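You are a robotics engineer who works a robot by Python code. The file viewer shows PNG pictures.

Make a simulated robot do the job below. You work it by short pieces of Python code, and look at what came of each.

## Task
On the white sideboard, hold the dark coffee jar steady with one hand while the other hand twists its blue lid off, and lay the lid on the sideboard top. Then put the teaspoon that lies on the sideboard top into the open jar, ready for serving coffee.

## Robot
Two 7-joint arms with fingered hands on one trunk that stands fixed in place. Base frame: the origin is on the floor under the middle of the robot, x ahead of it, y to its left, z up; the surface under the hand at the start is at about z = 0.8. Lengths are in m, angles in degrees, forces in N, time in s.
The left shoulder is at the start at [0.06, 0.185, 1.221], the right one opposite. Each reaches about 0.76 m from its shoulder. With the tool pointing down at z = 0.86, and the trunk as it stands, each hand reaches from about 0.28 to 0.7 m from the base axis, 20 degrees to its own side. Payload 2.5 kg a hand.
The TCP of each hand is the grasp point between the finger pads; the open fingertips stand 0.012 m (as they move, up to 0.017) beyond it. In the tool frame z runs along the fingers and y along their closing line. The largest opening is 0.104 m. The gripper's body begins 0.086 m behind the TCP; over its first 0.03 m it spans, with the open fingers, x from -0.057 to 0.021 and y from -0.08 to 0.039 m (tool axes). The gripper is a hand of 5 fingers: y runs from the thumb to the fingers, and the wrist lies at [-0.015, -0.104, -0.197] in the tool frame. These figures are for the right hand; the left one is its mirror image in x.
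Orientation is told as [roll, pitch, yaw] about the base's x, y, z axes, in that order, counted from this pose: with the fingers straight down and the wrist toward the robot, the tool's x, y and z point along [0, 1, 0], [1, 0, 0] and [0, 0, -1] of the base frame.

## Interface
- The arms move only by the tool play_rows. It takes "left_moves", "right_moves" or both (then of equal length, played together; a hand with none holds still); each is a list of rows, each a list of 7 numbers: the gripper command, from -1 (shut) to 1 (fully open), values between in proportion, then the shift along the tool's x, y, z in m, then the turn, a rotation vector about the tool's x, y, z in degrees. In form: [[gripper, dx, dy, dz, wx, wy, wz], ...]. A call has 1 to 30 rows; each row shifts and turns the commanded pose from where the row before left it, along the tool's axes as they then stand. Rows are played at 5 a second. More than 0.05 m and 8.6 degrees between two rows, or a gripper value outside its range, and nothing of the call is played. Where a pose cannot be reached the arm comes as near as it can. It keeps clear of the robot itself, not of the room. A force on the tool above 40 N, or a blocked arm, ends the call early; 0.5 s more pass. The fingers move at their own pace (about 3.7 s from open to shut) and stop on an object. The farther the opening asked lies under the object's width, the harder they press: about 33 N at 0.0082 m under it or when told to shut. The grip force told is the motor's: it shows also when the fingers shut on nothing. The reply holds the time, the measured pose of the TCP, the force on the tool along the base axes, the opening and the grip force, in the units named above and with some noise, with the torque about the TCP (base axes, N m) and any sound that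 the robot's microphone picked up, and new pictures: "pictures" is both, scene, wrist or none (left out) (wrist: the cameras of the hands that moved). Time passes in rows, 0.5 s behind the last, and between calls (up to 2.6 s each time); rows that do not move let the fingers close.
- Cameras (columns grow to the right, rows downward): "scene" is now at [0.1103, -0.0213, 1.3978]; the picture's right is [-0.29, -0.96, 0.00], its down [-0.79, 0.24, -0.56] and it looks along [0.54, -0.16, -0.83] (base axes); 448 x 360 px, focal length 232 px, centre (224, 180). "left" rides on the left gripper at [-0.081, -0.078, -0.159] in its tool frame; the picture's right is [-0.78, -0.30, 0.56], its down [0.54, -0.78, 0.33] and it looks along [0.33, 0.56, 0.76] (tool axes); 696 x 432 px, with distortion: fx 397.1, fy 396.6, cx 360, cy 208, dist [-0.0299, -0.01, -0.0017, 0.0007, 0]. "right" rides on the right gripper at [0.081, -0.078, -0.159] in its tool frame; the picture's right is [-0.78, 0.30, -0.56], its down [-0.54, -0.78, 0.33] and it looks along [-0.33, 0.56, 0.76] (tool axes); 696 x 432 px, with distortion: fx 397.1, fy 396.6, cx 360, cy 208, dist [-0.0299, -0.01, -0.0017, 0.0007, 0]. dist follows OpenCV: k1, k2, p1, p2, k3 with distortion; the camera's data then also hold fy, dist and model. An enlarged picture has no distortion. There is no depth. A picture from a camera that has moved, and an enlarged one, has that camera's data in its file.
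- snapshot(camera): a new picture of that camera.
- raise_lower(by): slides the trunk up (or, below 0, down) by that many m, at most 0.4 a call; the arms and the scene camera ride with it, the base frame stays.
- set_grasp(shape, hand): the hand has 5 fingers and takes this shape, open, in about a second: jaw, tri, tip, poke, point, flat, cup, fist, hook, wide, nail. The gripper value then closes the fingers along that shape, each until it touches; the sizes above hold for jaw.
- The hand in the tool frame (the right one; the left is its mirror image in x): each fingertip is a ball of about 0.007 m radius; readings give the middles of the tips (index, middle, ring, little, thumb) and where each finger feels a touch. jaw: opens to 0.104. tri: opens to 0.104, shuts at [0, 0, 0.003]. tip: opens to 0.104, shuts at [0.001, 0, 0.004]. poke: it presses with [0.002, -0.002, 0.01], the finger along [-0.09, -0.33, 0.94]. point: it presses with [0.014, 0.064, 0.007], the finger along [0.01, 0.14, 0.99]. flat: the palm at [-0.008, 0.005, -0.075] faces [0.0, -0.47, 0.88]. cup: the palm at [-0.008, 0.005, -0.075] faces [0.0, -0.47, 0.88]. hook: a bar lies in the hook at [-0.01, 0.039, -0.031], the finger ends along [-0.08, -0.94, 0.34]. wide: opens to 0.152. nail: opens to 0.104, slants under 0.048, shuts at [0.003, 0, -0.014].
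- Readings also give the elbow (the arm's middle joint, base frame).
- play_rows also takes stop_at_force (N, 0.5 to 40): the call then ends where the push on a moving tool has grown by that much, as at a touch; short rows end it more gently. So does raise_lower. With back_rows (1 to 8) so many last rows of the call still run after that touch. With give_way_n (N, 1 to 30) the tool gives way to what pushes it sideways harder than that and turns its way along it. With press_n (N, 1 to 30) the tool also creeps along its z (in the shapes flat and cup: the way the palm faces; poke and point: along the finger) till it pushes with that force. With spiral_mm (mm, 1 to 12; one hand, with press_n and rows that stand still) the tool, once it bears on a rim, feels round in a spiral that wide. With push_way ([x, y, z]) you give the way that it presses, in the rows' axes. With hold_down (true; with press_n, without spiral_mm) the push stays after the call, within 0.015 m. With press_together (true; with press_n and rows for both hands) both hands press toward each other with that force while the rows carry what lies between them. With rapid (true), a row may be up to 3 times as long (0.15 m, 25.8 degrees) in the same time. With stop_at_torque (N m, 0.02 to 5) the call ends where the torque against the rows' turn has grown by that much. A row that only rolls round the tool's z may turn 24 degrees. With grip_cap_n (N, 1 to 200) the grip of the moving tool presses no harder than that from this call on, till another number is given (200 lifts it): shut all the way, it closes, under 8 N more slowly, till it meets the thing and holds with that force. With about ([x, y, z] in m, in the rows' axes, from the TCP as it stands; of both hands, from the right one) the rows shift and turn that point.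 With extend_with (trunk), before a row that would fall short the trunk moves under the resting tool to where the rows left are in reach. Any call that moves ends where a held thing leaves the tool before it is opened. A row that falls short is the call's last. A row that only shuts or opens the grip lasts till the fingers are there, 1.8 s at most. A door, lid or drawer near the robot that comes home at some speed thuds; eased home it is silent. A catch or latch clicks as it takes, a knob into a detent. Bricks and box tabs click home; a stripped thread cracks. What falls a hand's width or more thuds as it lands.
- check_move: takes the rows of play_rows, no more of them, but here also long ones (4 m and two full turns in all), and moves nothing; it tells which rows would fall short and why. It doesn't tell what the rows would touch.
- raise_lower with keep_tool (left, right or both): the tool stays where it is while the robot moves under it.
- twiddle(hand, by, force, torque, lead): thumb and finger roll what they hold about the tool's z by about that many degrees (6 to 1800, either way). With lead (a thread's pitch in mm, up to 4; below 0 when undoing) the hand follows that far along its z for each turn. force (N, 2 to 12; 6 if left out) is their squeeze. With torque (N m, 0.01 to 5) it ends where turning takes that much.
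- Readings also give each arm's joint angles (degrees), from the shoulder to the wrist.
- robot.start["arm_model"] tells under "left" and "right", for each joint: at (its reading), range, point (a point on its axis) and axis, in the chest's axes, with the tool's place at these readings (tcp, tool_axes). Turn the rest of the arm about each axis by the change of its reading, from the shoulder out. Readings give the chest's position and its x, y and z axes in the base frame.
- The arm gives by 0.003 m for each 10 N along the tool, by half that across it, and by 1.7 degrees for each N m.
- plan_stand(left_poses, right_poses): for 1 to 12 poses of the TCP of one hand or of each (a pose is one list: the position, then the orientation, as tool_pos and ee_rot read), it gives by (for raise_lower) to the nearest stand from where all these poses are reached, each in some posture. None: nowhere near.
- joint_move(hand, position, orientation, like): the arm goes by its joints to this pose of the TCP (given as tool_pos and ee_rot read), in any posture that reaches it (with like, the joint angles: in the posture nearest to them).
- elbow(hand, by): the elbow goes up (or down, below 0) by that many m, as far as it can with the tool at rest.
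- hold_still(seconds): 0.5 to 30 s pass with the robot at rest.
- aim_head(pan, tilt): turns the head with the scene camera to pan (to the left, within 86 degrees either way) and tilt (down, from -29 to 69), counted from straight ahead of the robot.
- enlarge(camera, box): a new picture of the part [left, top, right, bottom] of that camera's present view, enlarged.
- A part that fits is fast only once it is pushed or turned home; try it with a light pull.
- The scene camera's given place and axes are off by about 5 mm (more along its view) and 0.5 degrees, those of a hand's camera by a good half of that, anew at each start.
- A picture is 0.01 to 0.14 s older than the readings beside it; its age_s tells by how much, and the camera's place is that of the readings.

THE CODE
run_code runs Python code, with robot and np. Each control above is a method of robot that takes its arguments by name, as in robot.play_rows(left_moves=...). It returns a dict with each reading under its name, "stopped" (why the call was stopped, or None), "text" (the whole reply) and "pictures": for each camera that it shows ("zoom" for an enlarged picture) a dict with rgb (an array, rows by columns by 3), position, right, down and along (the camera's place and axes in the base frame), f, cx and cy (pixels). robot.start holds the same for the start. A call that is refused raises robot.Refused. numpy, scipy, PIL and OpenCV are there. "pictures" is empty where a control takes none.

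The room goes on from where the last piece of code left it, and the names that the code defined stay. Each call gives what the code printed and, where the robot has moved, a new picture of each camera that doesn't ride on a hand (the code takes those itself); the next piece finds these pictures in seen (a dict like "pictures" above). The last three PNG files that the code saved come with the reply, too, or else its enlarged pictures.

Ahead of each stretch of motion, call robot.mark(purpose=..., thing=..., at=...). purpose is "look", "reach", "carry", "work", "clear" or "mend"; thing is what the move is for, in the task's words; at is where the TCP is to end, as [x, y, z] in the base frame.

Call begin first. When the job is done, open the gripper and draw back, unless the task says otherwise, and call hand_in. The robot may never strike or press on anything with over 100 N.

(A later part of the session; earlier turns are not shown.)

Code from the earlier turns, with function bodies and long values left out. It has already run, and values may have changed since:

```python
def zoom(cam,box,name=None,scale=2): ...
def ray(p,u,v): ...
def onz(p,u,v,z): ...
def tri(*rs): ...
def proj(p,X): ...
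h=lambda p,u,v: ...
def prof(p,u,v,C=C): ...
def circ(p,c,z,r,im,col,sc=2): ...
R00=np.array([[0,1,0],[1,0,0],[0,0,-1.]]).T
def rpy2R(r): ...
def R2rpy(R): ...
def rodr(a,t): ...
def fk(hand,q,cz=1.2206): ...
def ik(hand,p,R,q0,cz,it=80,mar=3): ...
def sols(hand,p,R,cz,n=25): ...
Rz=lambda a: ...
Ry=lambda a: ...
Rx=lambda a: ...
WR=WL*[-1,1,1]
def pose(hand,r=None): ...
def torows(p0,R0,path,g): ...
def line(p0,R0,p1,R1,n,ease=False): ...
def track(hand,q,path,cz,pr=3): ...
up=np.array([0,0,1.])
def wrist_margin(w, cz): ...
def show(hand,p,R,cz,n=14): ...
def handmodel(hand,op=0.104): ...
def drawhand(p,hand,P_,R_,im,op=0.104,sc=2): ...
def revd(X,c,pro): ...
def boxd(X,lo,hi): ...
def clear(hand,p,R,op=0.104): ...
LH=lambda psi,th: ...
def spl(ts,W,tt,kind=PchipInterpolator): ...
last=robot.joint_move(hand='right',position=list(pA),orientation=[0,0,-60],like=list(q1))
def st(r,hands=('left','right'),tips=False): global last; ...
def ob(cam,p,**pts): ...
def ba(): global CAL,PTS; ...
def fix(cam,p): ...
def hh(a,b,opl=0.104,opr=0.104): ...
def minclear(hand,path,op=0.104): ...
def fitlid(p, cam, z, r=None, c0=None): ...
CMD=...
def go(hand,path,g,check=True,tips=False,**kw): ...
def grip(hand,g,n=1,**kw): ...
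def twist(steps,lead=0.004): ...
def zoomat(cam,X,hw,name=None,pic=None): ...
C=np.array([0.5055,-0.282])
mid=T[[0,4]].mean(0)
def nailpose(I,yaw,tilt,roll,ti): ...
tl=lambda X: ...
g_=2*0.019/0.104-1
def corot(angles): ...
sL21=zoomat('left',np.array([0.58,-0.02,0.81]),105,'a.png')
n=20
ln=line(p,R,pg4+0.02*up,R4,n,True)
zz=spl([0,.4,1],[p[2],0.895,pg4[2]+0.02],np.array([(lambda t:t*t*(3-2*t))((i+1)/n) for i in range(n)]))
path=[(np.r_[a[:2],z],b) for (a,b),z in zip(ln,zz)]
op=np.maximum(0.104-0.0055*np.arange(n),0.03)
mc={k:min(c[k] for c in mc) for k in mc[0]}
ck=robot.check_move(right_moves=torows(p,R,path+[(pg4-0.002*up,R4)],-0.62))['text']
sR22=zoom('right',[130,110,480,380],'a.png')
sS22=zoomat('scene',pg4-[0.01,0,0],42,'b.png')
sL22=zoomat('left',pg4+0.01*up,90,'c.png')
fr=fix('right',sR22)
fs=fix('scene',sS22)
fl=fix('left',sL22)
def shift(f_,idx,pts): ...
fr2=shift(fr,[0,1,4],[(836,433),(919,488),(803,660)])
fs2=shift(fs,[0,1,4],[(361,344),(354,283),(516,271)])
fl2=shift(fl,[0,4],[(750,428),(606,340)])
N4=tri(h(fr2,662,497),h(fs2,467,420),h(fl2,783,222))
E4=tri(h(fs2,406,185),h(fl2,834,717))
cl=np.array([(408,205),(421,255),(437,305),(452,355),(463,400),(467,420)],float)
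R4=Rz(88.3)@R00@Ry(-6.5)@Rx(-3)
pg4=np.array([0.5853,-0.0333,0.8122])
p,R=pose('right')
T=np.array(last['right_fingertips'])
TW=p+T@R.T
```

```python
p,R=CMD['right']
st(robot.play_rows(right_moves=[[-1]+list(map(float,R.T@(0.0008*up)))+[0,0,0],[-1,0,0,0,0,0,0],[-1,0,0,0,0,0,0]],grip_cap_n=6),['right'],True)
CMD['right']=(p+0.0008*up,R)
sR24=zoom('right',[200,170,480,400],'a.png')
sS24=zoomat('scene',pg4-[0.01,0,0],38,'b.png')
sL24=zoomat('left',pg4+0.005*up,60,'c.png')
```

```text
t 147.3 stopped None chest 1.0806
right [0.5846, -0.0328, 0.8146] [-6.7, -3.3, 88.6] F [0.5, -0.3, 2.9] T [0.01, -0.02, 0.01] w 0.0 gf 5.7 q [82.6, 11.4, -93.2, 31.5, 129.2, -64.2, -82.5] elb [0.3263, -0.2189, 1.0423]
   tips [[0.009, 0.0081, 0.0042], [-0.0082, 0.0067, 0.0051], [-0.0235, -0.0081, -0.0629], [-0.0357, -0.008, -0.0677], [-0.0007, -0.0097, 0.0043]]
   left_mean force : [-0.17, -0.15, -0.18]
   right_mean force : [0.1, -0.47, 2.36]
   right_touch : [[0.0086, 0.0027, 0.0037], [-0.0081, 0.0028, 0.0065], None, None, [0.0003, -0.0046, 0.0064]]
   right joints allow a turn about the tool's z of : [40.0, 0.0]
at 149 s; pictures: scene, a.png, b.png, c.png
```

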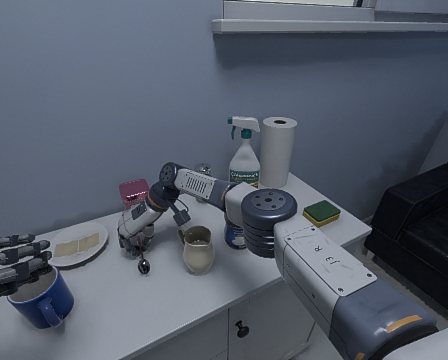

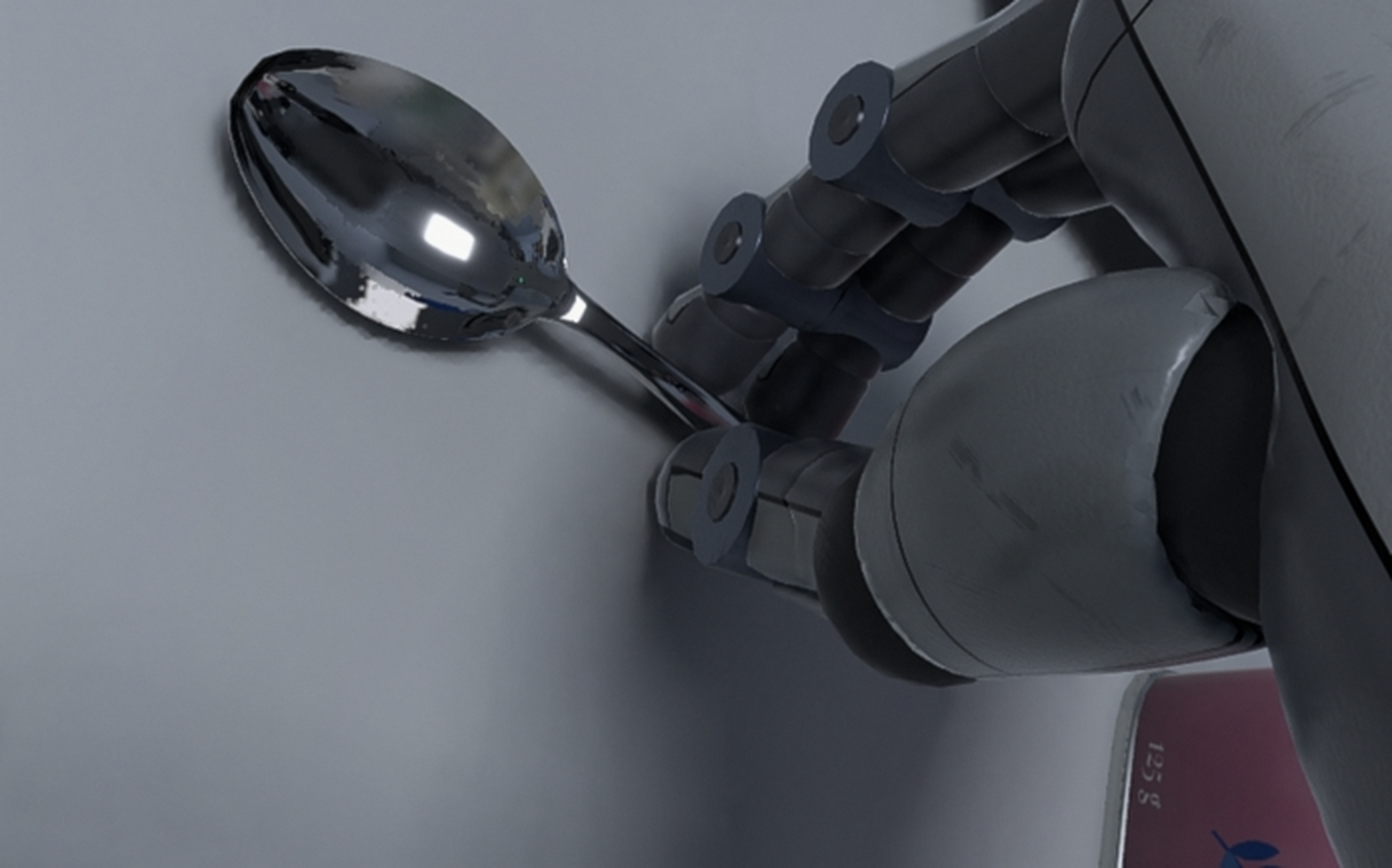

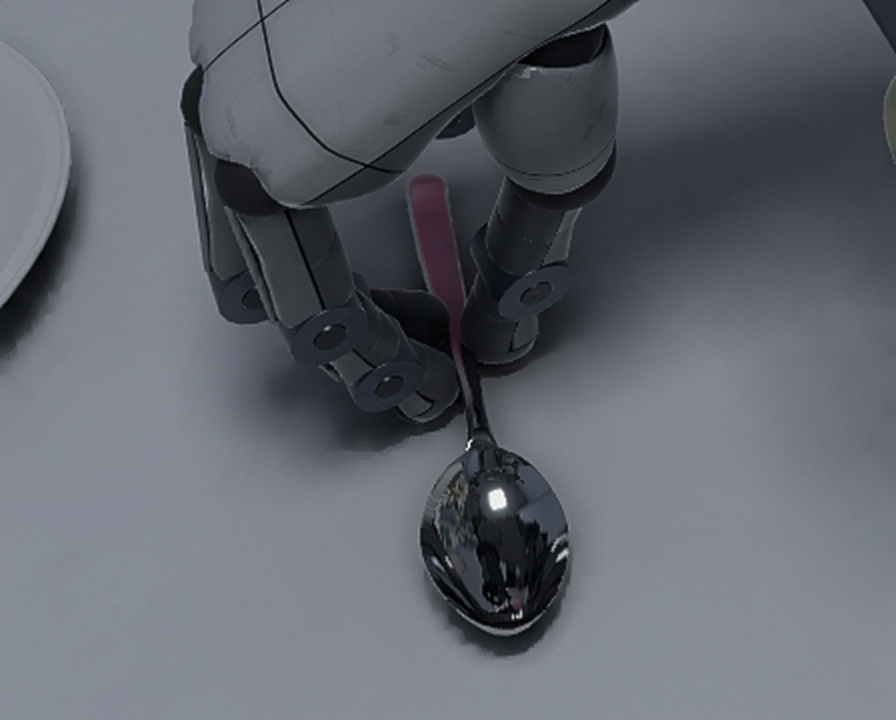

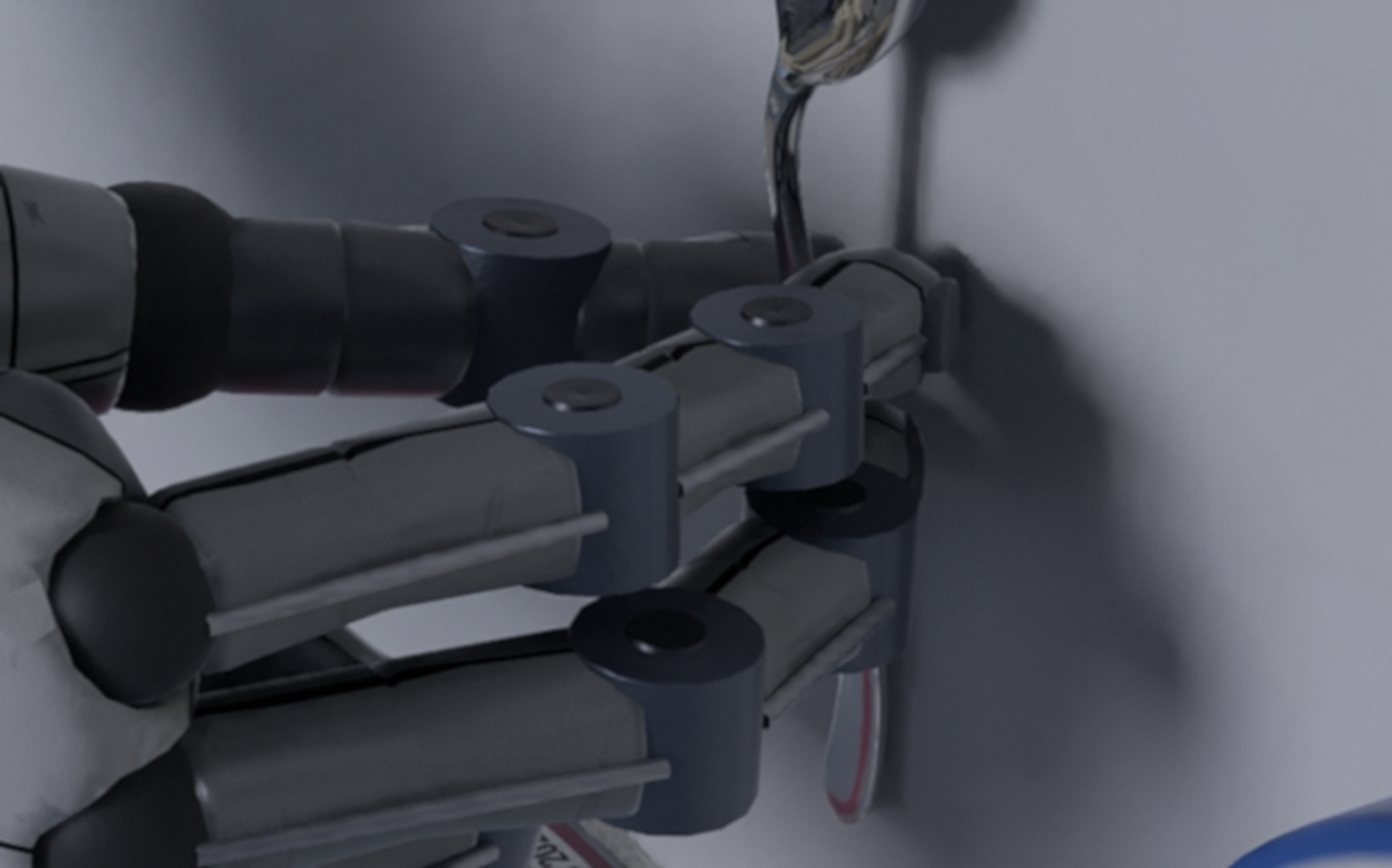

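```python
p,R=CMD['right']
robot.mark(purpose='carry',thing='teaspoon into the open jar',at=[*C,0.99])
go('right',line(p,R,p+[-0.001,0,0.022],R@Ry(-5),7,True),-1,tips=True)
sR25=zoom('right',[200,170,480,400],'a.png')
sS25=zoomat('scene',pg4-[0.01,0,0],38,'b.png')
sL25=zoomat('left',pg4+[-0.01,0,0.015],100,'c.png')
```

```text
t 150.9 stopped None chest 1.0778
left [0.4411, 0.1387, 1.0219] [60.3, 0.5, -114.9] F [-0.1, 0.7, 0.5] T [0.0, 0.03, -0.02] w 0.0952 gf 0.0 q [91.4, 80.1, -78.9, 118.7, 132.9, -43.1, -111.3] elb [0.1239, 0.4458, 1.0831]
   tips [[-0.0056, 0.0587, 0.003], [0.0109, 0.0589, 0.004], [0.0281, 0.0595, -0.0006], [0.043, 0.0564, -0.0191], [0.0006, -0.0589, 0.0012]]
right [0.5842, -0.0333, 0.8362] [-11.5, -3.1, 88.9] F [-0.8, 0.2, 0.2] T [-0.02, 0.01, 0.01] w 0.0 gf 2.4 q [87.2, 18.7, -97.6, 47.2, 129.2, -56.2, -77.4] elb [0.3239, -0.2538, 1.0618]
   tips [[0.0073, 0.0063, 0.0036], [-0.0086, 0.0048, 0.0037], [-0.0244, -0.0048, -0.0635], [-0.0369, -0.0068, -0.0697], [-0.0004, -0.0043, 0.0021]]
   right joints allow a turn about the tool's z of : [30.0, -10.0]
at 152 s; pictures: scene, a.png, b.png, c.png
```

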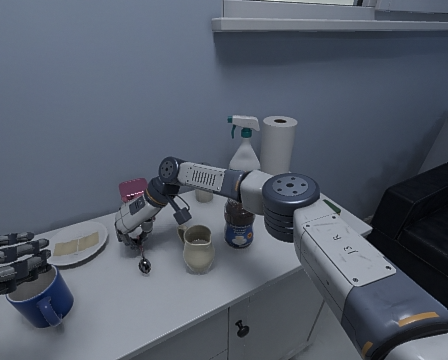

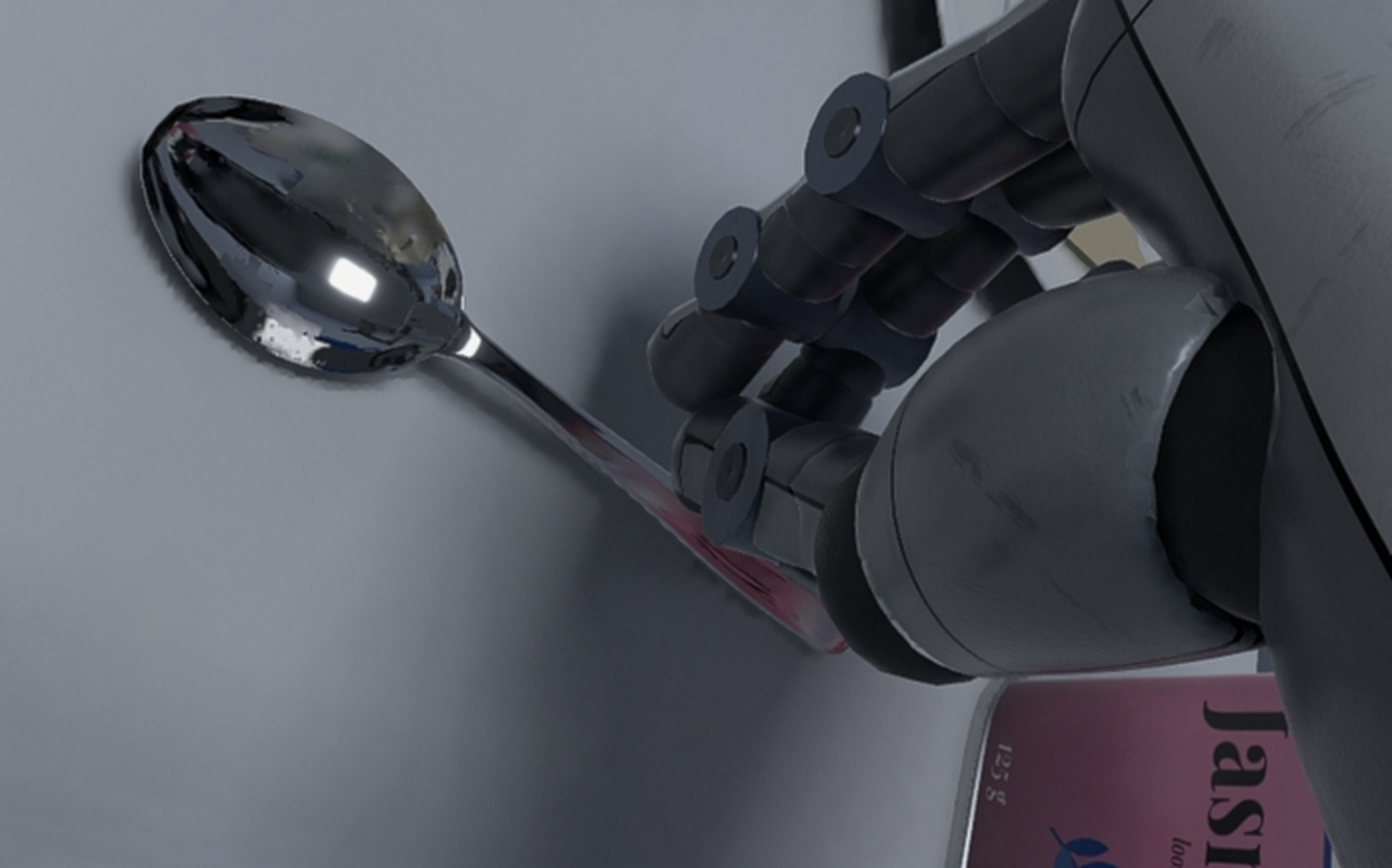

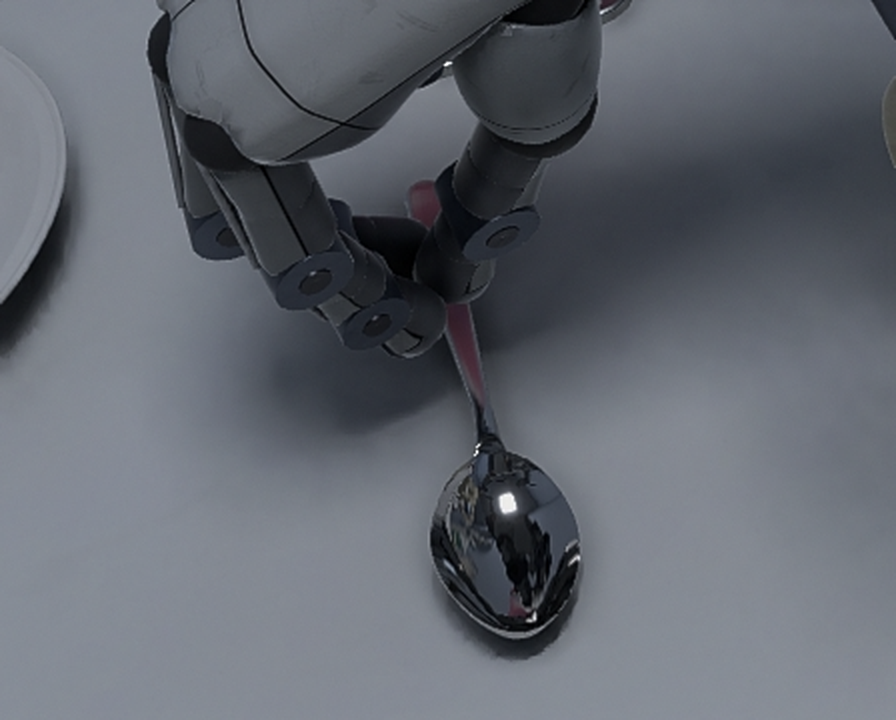

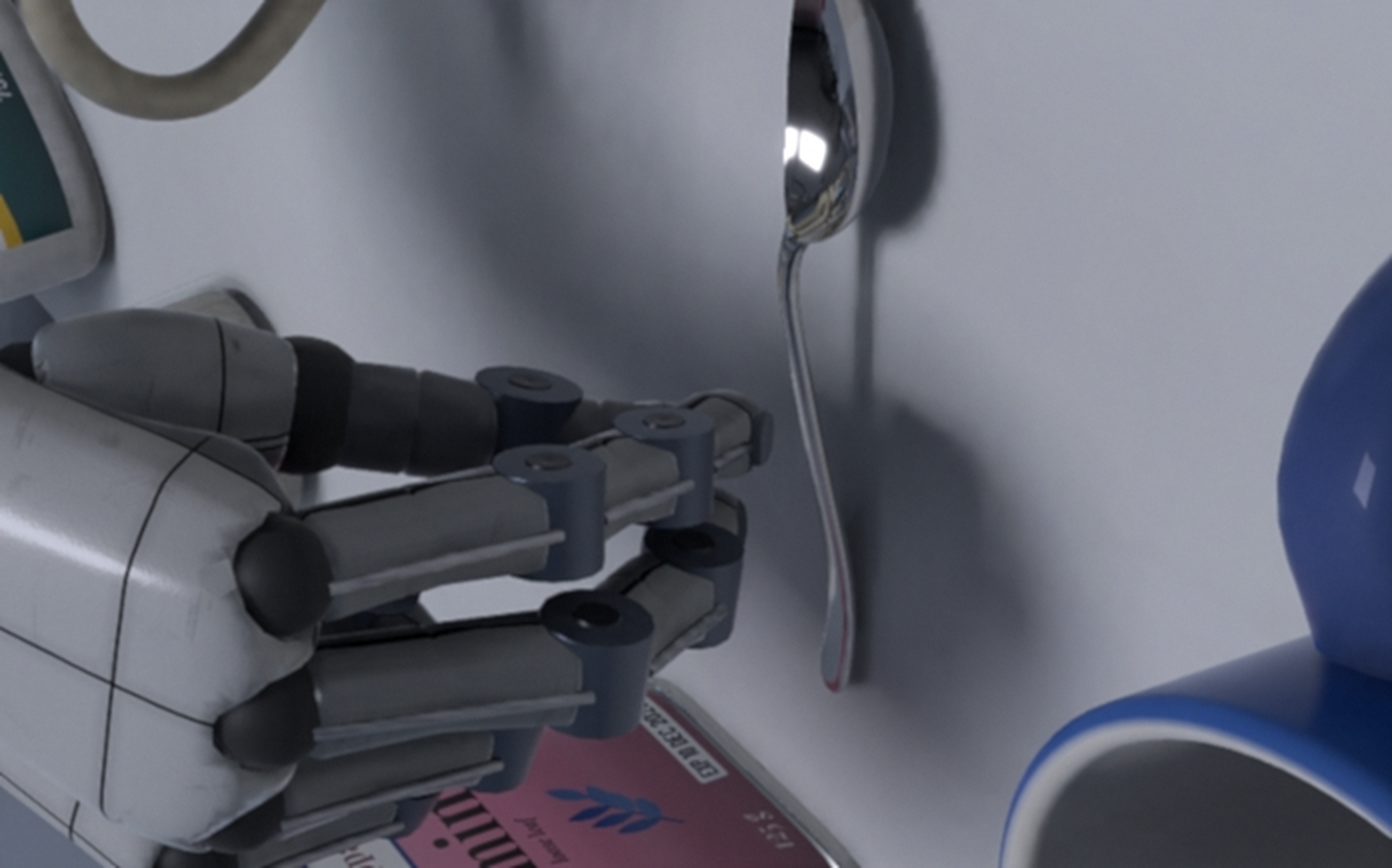

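```python
fr=fix('right',sR25);fs=fix('scene',sS25);fl=fix('left',sL25)
def sh(f_,du,dv): q=dict(f_);q['cx']+=du/2;q['cy']+=dv/2;return q
N5=tri(h(sh(fr,-13,1),470,345),h(sh(fs,1,2),489,443),h(sh(fl,10,-13),794,247));E5=tri(h(sh(fr,-13,1),845,650),h(sh(fs,1,2),421,181),h(sh(fl,10,-13),836,691));print(N5,E5)
NK=np.r_[N5[0][:2],0];hv=np.r_[(E5[0]-N5[0])[:2],0];hv/=np.linalg.norm(hv);hn=np.array([-hv[1],hv[0],0]);hdir=np.degrees(np.arctan2(hv[1],hv[0]));print(hdir)
R5=Rz(hdir+85)@R00@Ry(-8)@Rx(-1);G=NK+0.0255*hv+0.001*hn;pg5=np.r_[G[:2],0.8115]-R5@mid
print(pg5,np.linalg.norm(pg5+R5@WR-[0.06,-0.185,1.079]),clear('right',pg5,R5,0.03))
assert abs(hdir)<6 and np.linalg.norm(NK[:2]-[0.5564,-0.0337])<0.004
robot.mark(purpose='mend',thing='teaspoon: scoop the handle onto the fingertips',at=list(pg5))
st(robot.set_grasp(shape='nail',hand='right'),['right'],True)
p,R=CMD['right'];n=19;ln=line(p,R,pg5,R5,n,True)
zz=spl([0,10,15,19],[p[2],0.826,0.808,pg5[2]],np.arange(1,n+1))
path=[(np.r_[a[:2],z],b) for (a,b),z in zip(ln,zz)]
go('right',path,g_,grip_cap_n=20,tips=True)
assert last['stopped'] is None and last['right_grip_width']<0.025
pw=list(map(float,R5.T@-up))
st(robot.play_rows(right_moves=[[g_,0,0,0,0,0,0]]*5,press_n=3,push_way=pw),['right'],True)
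sR26=zoom('right',[130,110,480,380],'a.png')
sS26=zoomat('scene',pg4-[0.01,0,0],38,'b.png')
sL26=zoomat('left',pg4+0.005*up,70,'c.png')
```

```text
(array([ 0.5547, -0.0358,  0.8113]), [0.0007155018420663611, 0.00020905303964400033, 0.0005232312527161075]) (array([ 0.6482, -0.0368,  0.8013]), [0.0008808603429089449, 0.0006458069739915379, 0.000613817746827851])
-0.6685999039999381
[ 0.5849 -0.0355  0.7978] 0.5111866703423231 {'jug': 0.028, 'jar': 0.081, 'top': -0.008, 'tin': 0.049, 'spray': 0.195, 'wall': 0.155, 'sill': 0.33}
t 153.3 stopped None chest 1.0778
right [0.5842, -0.033, 0.8358] [-11.5, -3.1, 88.9] F [-0.1, -0.2, 0.3] T [0.0, -0.05, -0.02] w 0.0985 gf 0.1 q [87.1, 18.6, -97.6, 47.1, 129.2, -56.2, -77.4] elb [0.3228, -0.2508, 1.0608]
   tips [[0.0017, 0.0568, 0.0029], [-0.0093, -0.0042, -0.0462], [-0.0255, -0.0059, -0.0578], [-0.0374, -0.0073, -0.0633], [0.0005, -0.0554, 0.003]]
t 159.5 stopped None chest 1.0778
left [0.4411, 0.1387, 1.0217] [60.3, 0.5, -114.9] F [-0.4, -0.9, -0.6] T [0.0, -0.01, -0.02] w 0.0952 gf 0.1 q [91.3, 80.1, -78.9, 118.7, 132.9, -43.1, -111.3] elb [0.1239, 0.4458, 1.0831]
   tips [[-0.0056, 0.0587, 0.003], [0.0109, 0.0589, 0.004], [0.0281, 0.0595, -0.0006], [0.043, 0.0564, -0.0191], [0.0006, -0.0589, 0.0012]]
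right [0.5855, -0.0355, 0.7978] [-8.0, -0.9, 84.5] F [-0.3, -0.2, 1.4] T [0.01, 0.04, 0.01] w 0.0185 gf 0.0 q [83.3, 14.9, -98.2, 40.8, 127.4, -55.7, -75.0] elb [0.3255, -0.2366, 1.0459]
   tips [[0.0027, 0.0163, -0.0134], [-0.0089, -0.0047, -0.0467], [-0.0249, -0.0065, -0.0542], [-0.0375, -0.0076, -0.0621], [0.0026, -0.0169, -0.0152]]
   right joints allow a turn about the tool's z of : [30.0, -10.0]
t 160.7 stopped None chest 1.0779
right [0.5853, -0.0349, 0.7937] [-8.0, -1.0, 84.5] F [-0.2, -0.4, 2.6] T [0.06, -0.01, 0.03] w 0.0191 gf 0.1 q [82.7, 14.5, -97.9, 40.0, 127.4, -55.6, -75.7] elb [0.324, -0.2322, 1.0404]
   tips [[0.0025, 0.0175, -0.0133], [-0.0089, -0.0047, -0.0467], [-0.0249, -0.0065, -0.0542], [-0.0375, -0.0076, -0.0621], [0.0026, -0.0169, -0.0152]]
   left_mean force : [-0.26, -0.12, -0.26]
   right_mean force : [-0.08, 0.12, 0.64]
   right_touch : [[0.0061, 0.0123, -0.0067], None, None, None, None]
   right joints allow a turn about the tool's z of : [30.0, -10.0]
at 162 s; pictures: scene, a.png, b.png, c.png
```

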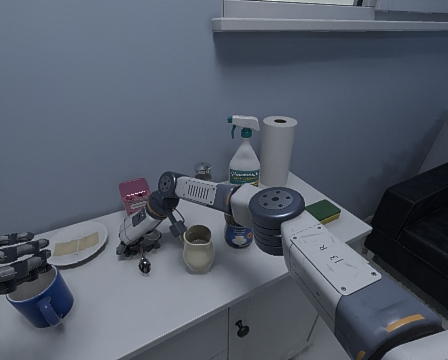

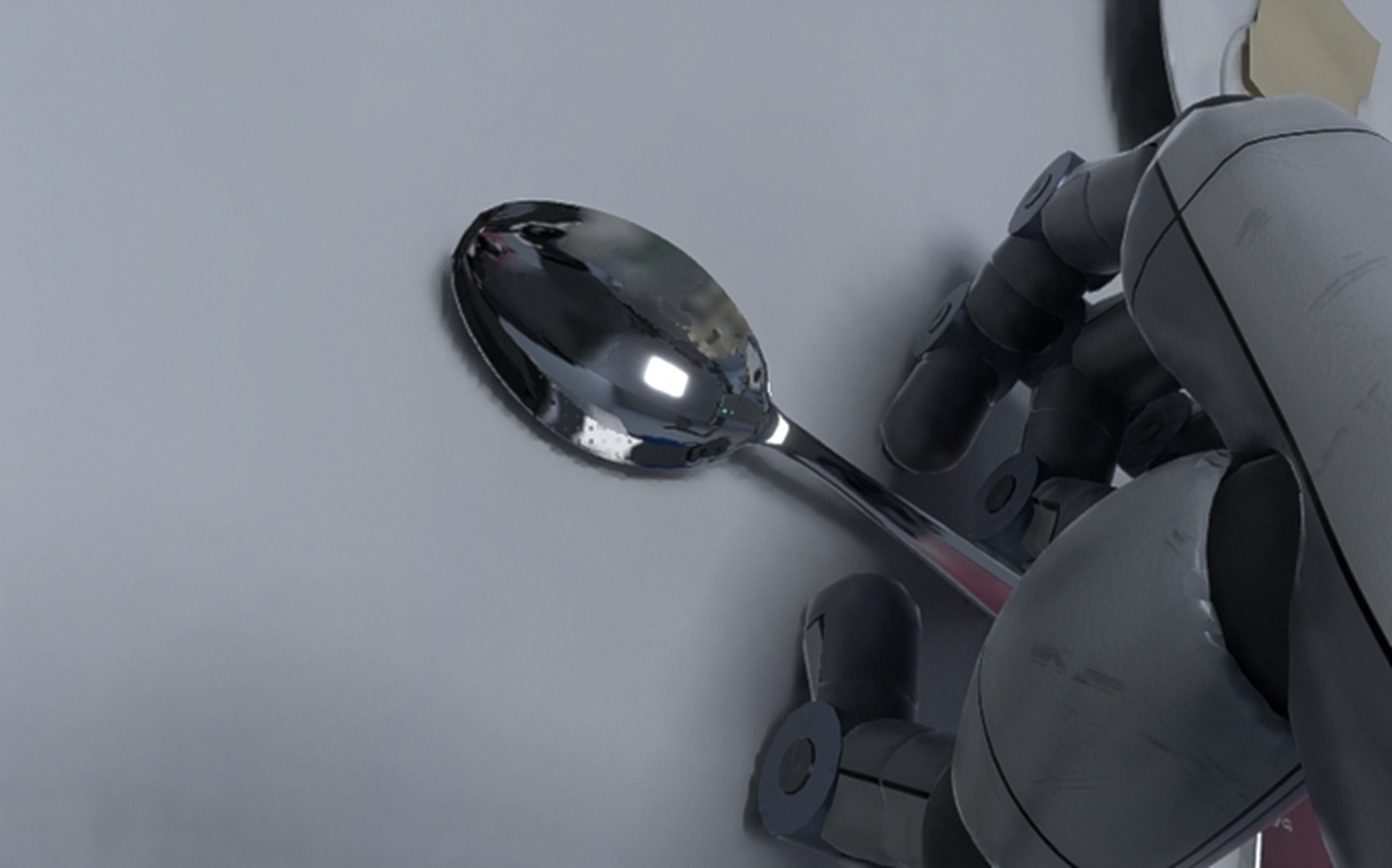

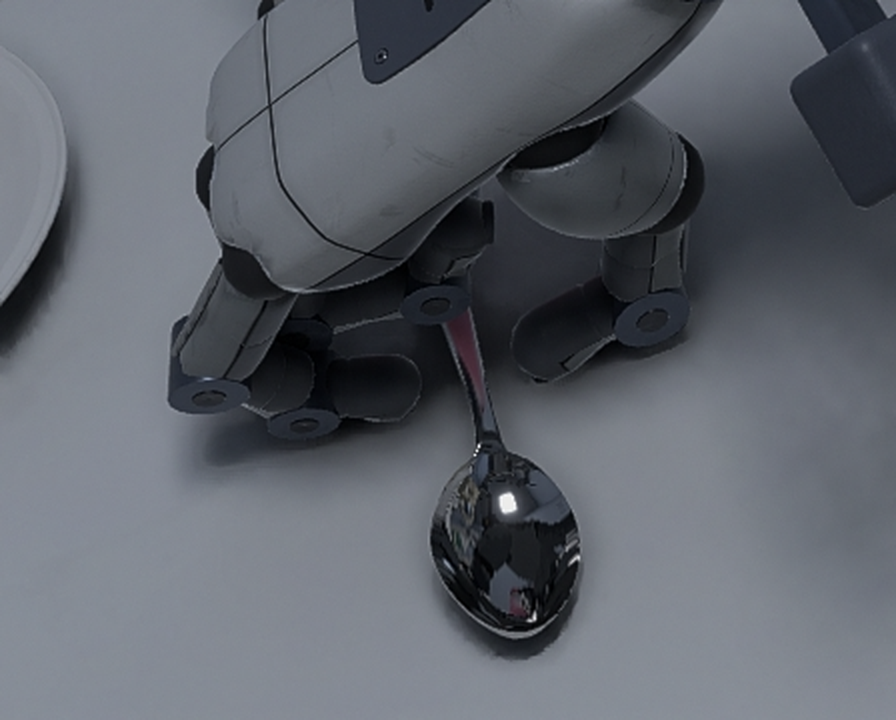

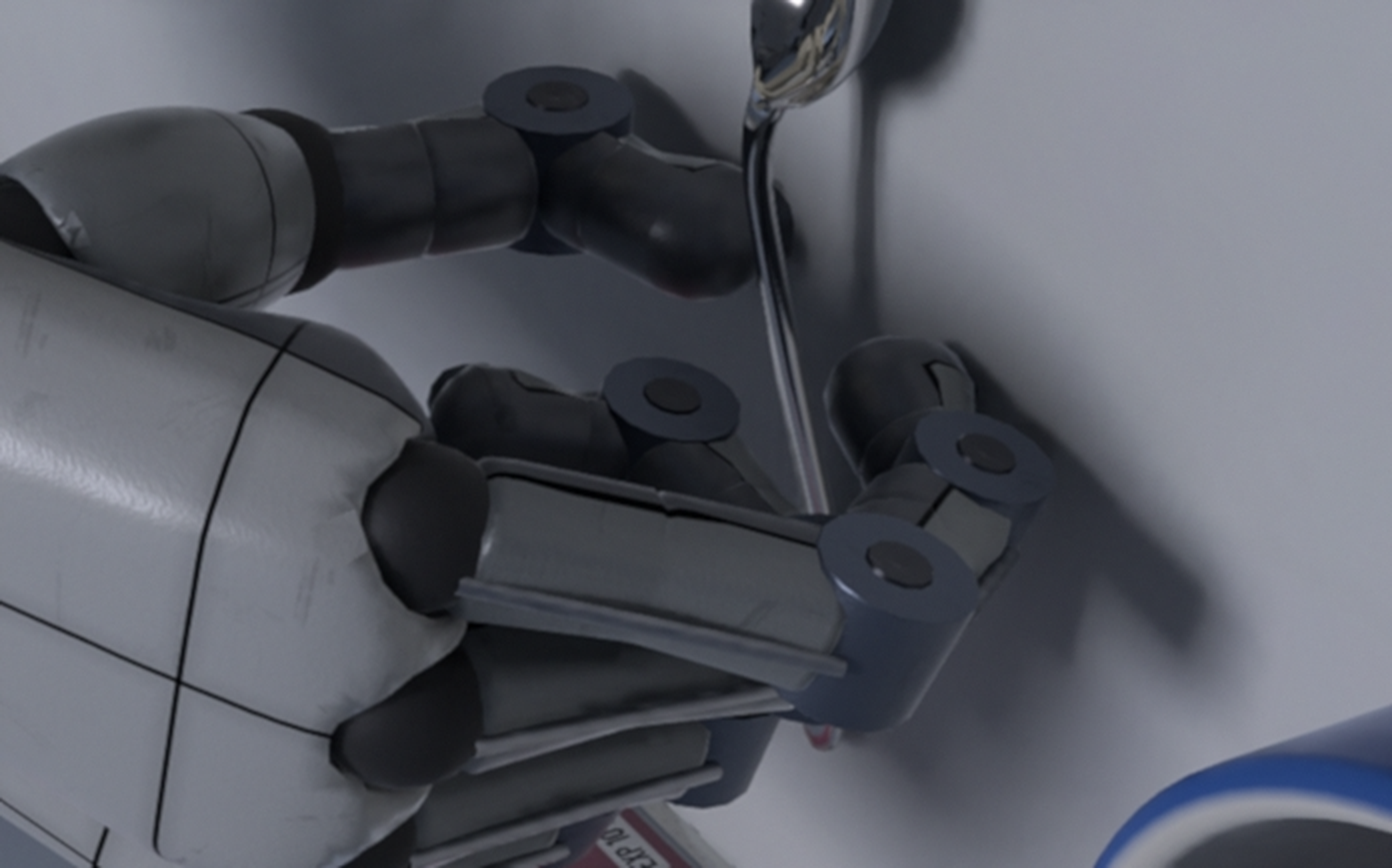

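```python
st(robot.play_rows(right_moves=[[-1,0,0,0,0,0,0]]*2,press_n=3,push_way=pw,grip_cap_n=9),['right'],True)
sR27=zoom('right',[130,110,480,380],'a.png')
sS27=zoomat('scene',pg4-[0.01,0,0],38,'b.png')
sL27=zoomat('left',pg4+0.005*up,70,'c.png')
```

```text
t 166.1 stopped None chest 1.0779
right [0.5848, -0.0353, 0.7937] [-8.0, -0.9, 84.5] F [-1.4, -1.4, 4.8] T [0.02, 0.0, 0.01] w 0.0 gf 0.1 q [82.7, 14.6, -97.9, 40.2, 127.3, -55.6, -75.6] elb [0.324, -0.2322, 1.0404]
   tips [[0.0036, 0.0029, -0.0139], [-0.0089, -0.0046, -0.0479], [-0.0251, -0.0078, -0.056], [-0.036, -0.0073, -0.062], [0.0023, -0.0093, -0.0146]]
   left_mean force : [-0.34, -0.1, -0.11]
   right_mean force : [-0.05, -0.47, 1.68]
   right_touch : [[0.0055, 0.0031, -0.0092], None, None, None, None]
   right joints allow a turn about the tool's z of : [30.0, -10.0]
at 168 s; pictures: scene, a.png, b.png, c.png
```

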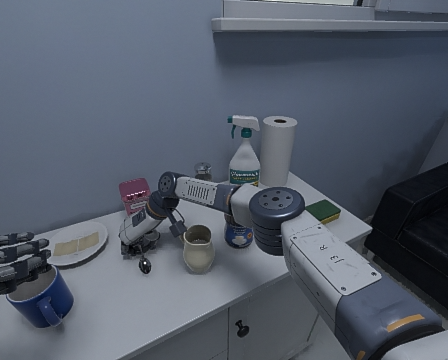

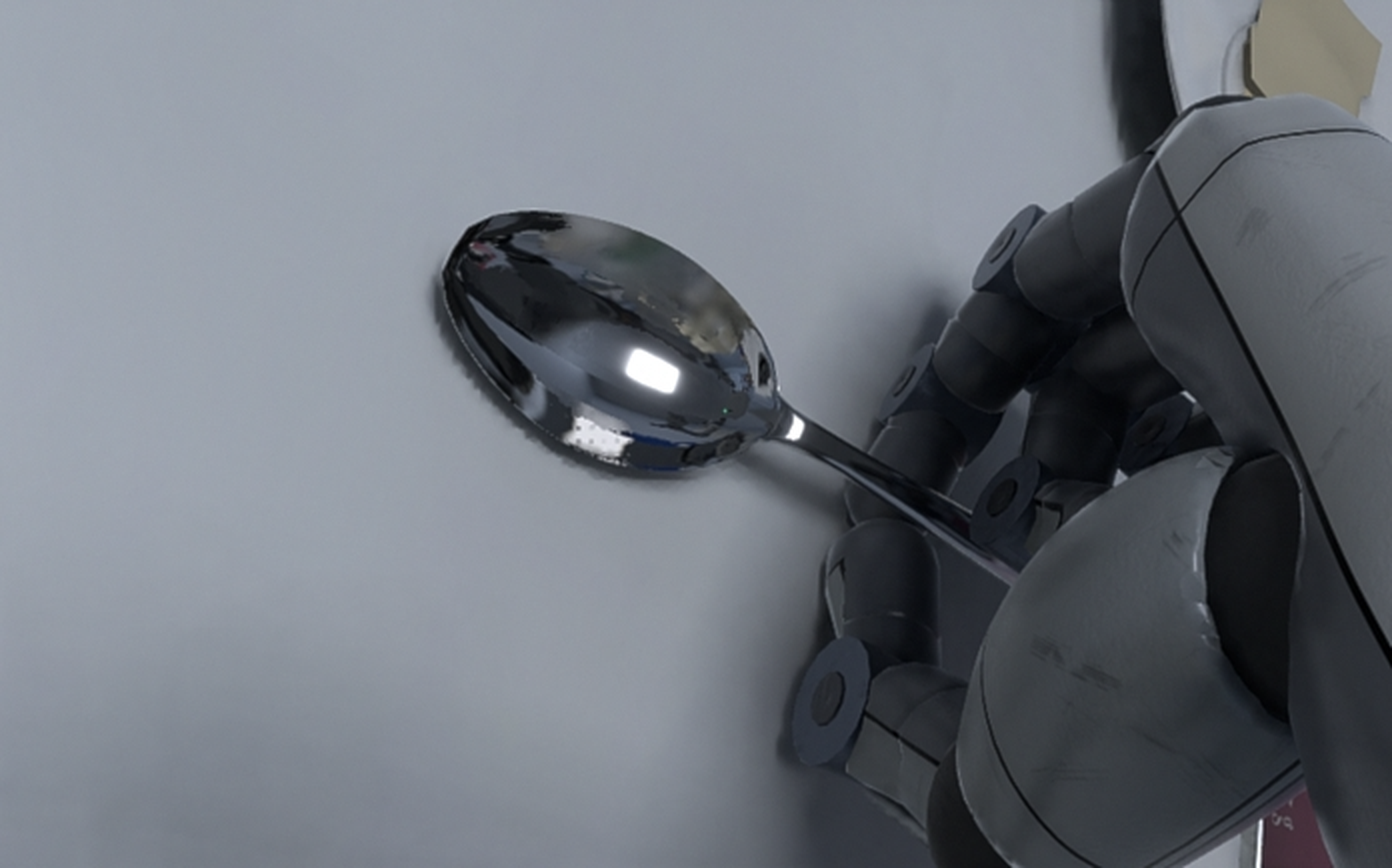

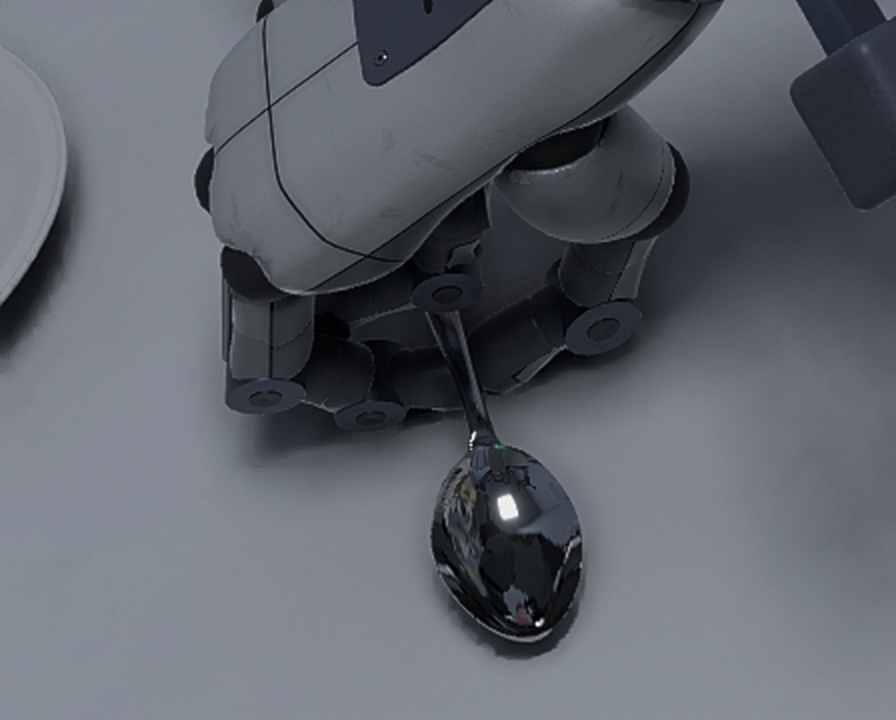

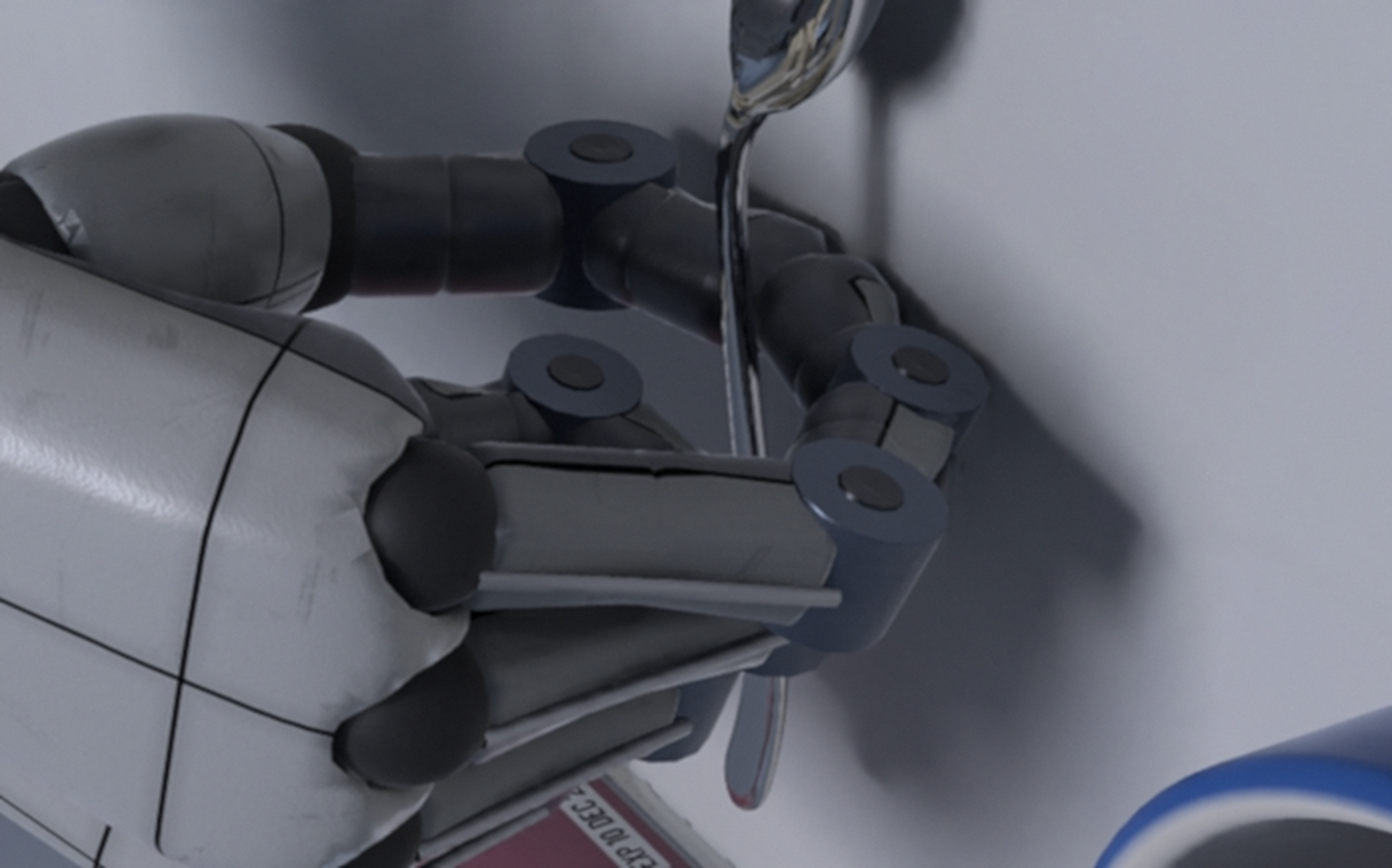

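```python
p,R=pose('right');fr=fix('right',sR27);fs=fix('scene',sS27);fl=fix('left',sL27)
N6=tri(h(sh(fr,-13,1),793,426),h(sh(fs,1,2),483,435),h(sh(fl,12,-16),742,118));print(N6,R.T@(N6[0]-p))
o,d=h(sh(fl,12,-16),748,809);ts=np.linspace(0.4,0.6,2001);X=o+ts[:,None]*d;e=abs(np.linalg.norm(X-N6[0],axis=1)-0.094)+(abs(X[:,2]-0.813)>0.015);E6=X[e.argmin()];print(E6,R.T@(E6-p))
sup=np.array([0.003,0.0,-0.021])
CMD['right']=(np.array([0.5849,-0.0355,0.7912]),R5);S0=np.array([0.5849,-0.0355,0.7937])+R5@sup
V=spl([0,2,7,14],[[84.3,8,1,0],[82,8,1,0.002],[64,4,0.5,0.005],[62,-6,0,0.028]],np.arange(1,15))
path=[]
for v in V:
    R_=Rz(v[0])@R00@Ry(-v[1])@Rx(-v[2]);path.append((S0+v[3]*up-R_@sup,R_))
mc=minclear('right',path,0.03);print(mc);assert mc['jug']>0.015 and mc['tin']>0.01
robot.mark(purpose='carry',thing='teaspoon into the open jar',at=[*C,0.99])
go('right',path,-1,tips=True)
sR28=zoom('right',[130,110,480,380],'a.png')
sS28=zoomat('scene',pg4+[-0.01,0,0.02],42,'b.png')
sL28=zoomat('left',pg4+[-0.01,0,0.02],110,'c.png')
```

```text
(array([ 0.5539, -0.0353,  0.8142]), [0.0003449838551500024, 0.0004920402341411302, 0.0008181066890142819]) [ 0.0276 -0.0026 -0.0247]
[ 0.6478 -0.0314  0.8155] [-0.0647  0.0102 -0.0127]
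{'jug': 0.025, 'jar': 0.08, 'top': -0.009, 'tin': 0.03, 'spray': 0.192, 'wall': 0.137, 'sill': 0.312}
t 171.1 stopped None chest 1.0778
left [0.4412, 0.1387, 1.0217] [60.3, 0.5, -114.9] F [-0.2, 0.0, -0.5] T [0.02, -0.03, -0.01] w 0.0952 gf 0.1 q [91.3, 80.1, -78.9, 118.7, 132.9, -43.1, -111.3] elb [0.1239, 0.4458, 1.0831]
   tips [[-0.0056, 0.0587, 0.003], [0.0109, 0.0589, 0.004], [0.0281, 0.0595, -0.0006], [0.043, 0.0564, -0.0191], [0.0006, -0.0589, 0.0012]]
right [0.5794, -0.0354, 0.821] [5.9, -0.1, 62.0] F [0.4, -0.2, -1.0] T [-0.03, 0.01, 0.01] w 0.0 gf 3.7 q [86.8, 16.7, -100.4, 44.0, 126.4, -54.5, -45.1] elb [0.3245, -0.2435, 1.0594]
   tips [[0.0049, 0.0023, -0.0136], [-0.0082, -0.0036, -0.0544], [-0.0258, -0.0052, -0.0629], [-0.036, -0.0071, -0.0677], [0.0018, -0.0075, -0.0148]]
   right joints allow a turn about the tool's z of : [120.0, -10.0]
at 173 s; pictures: scene, a.png, b.png, c.png
```

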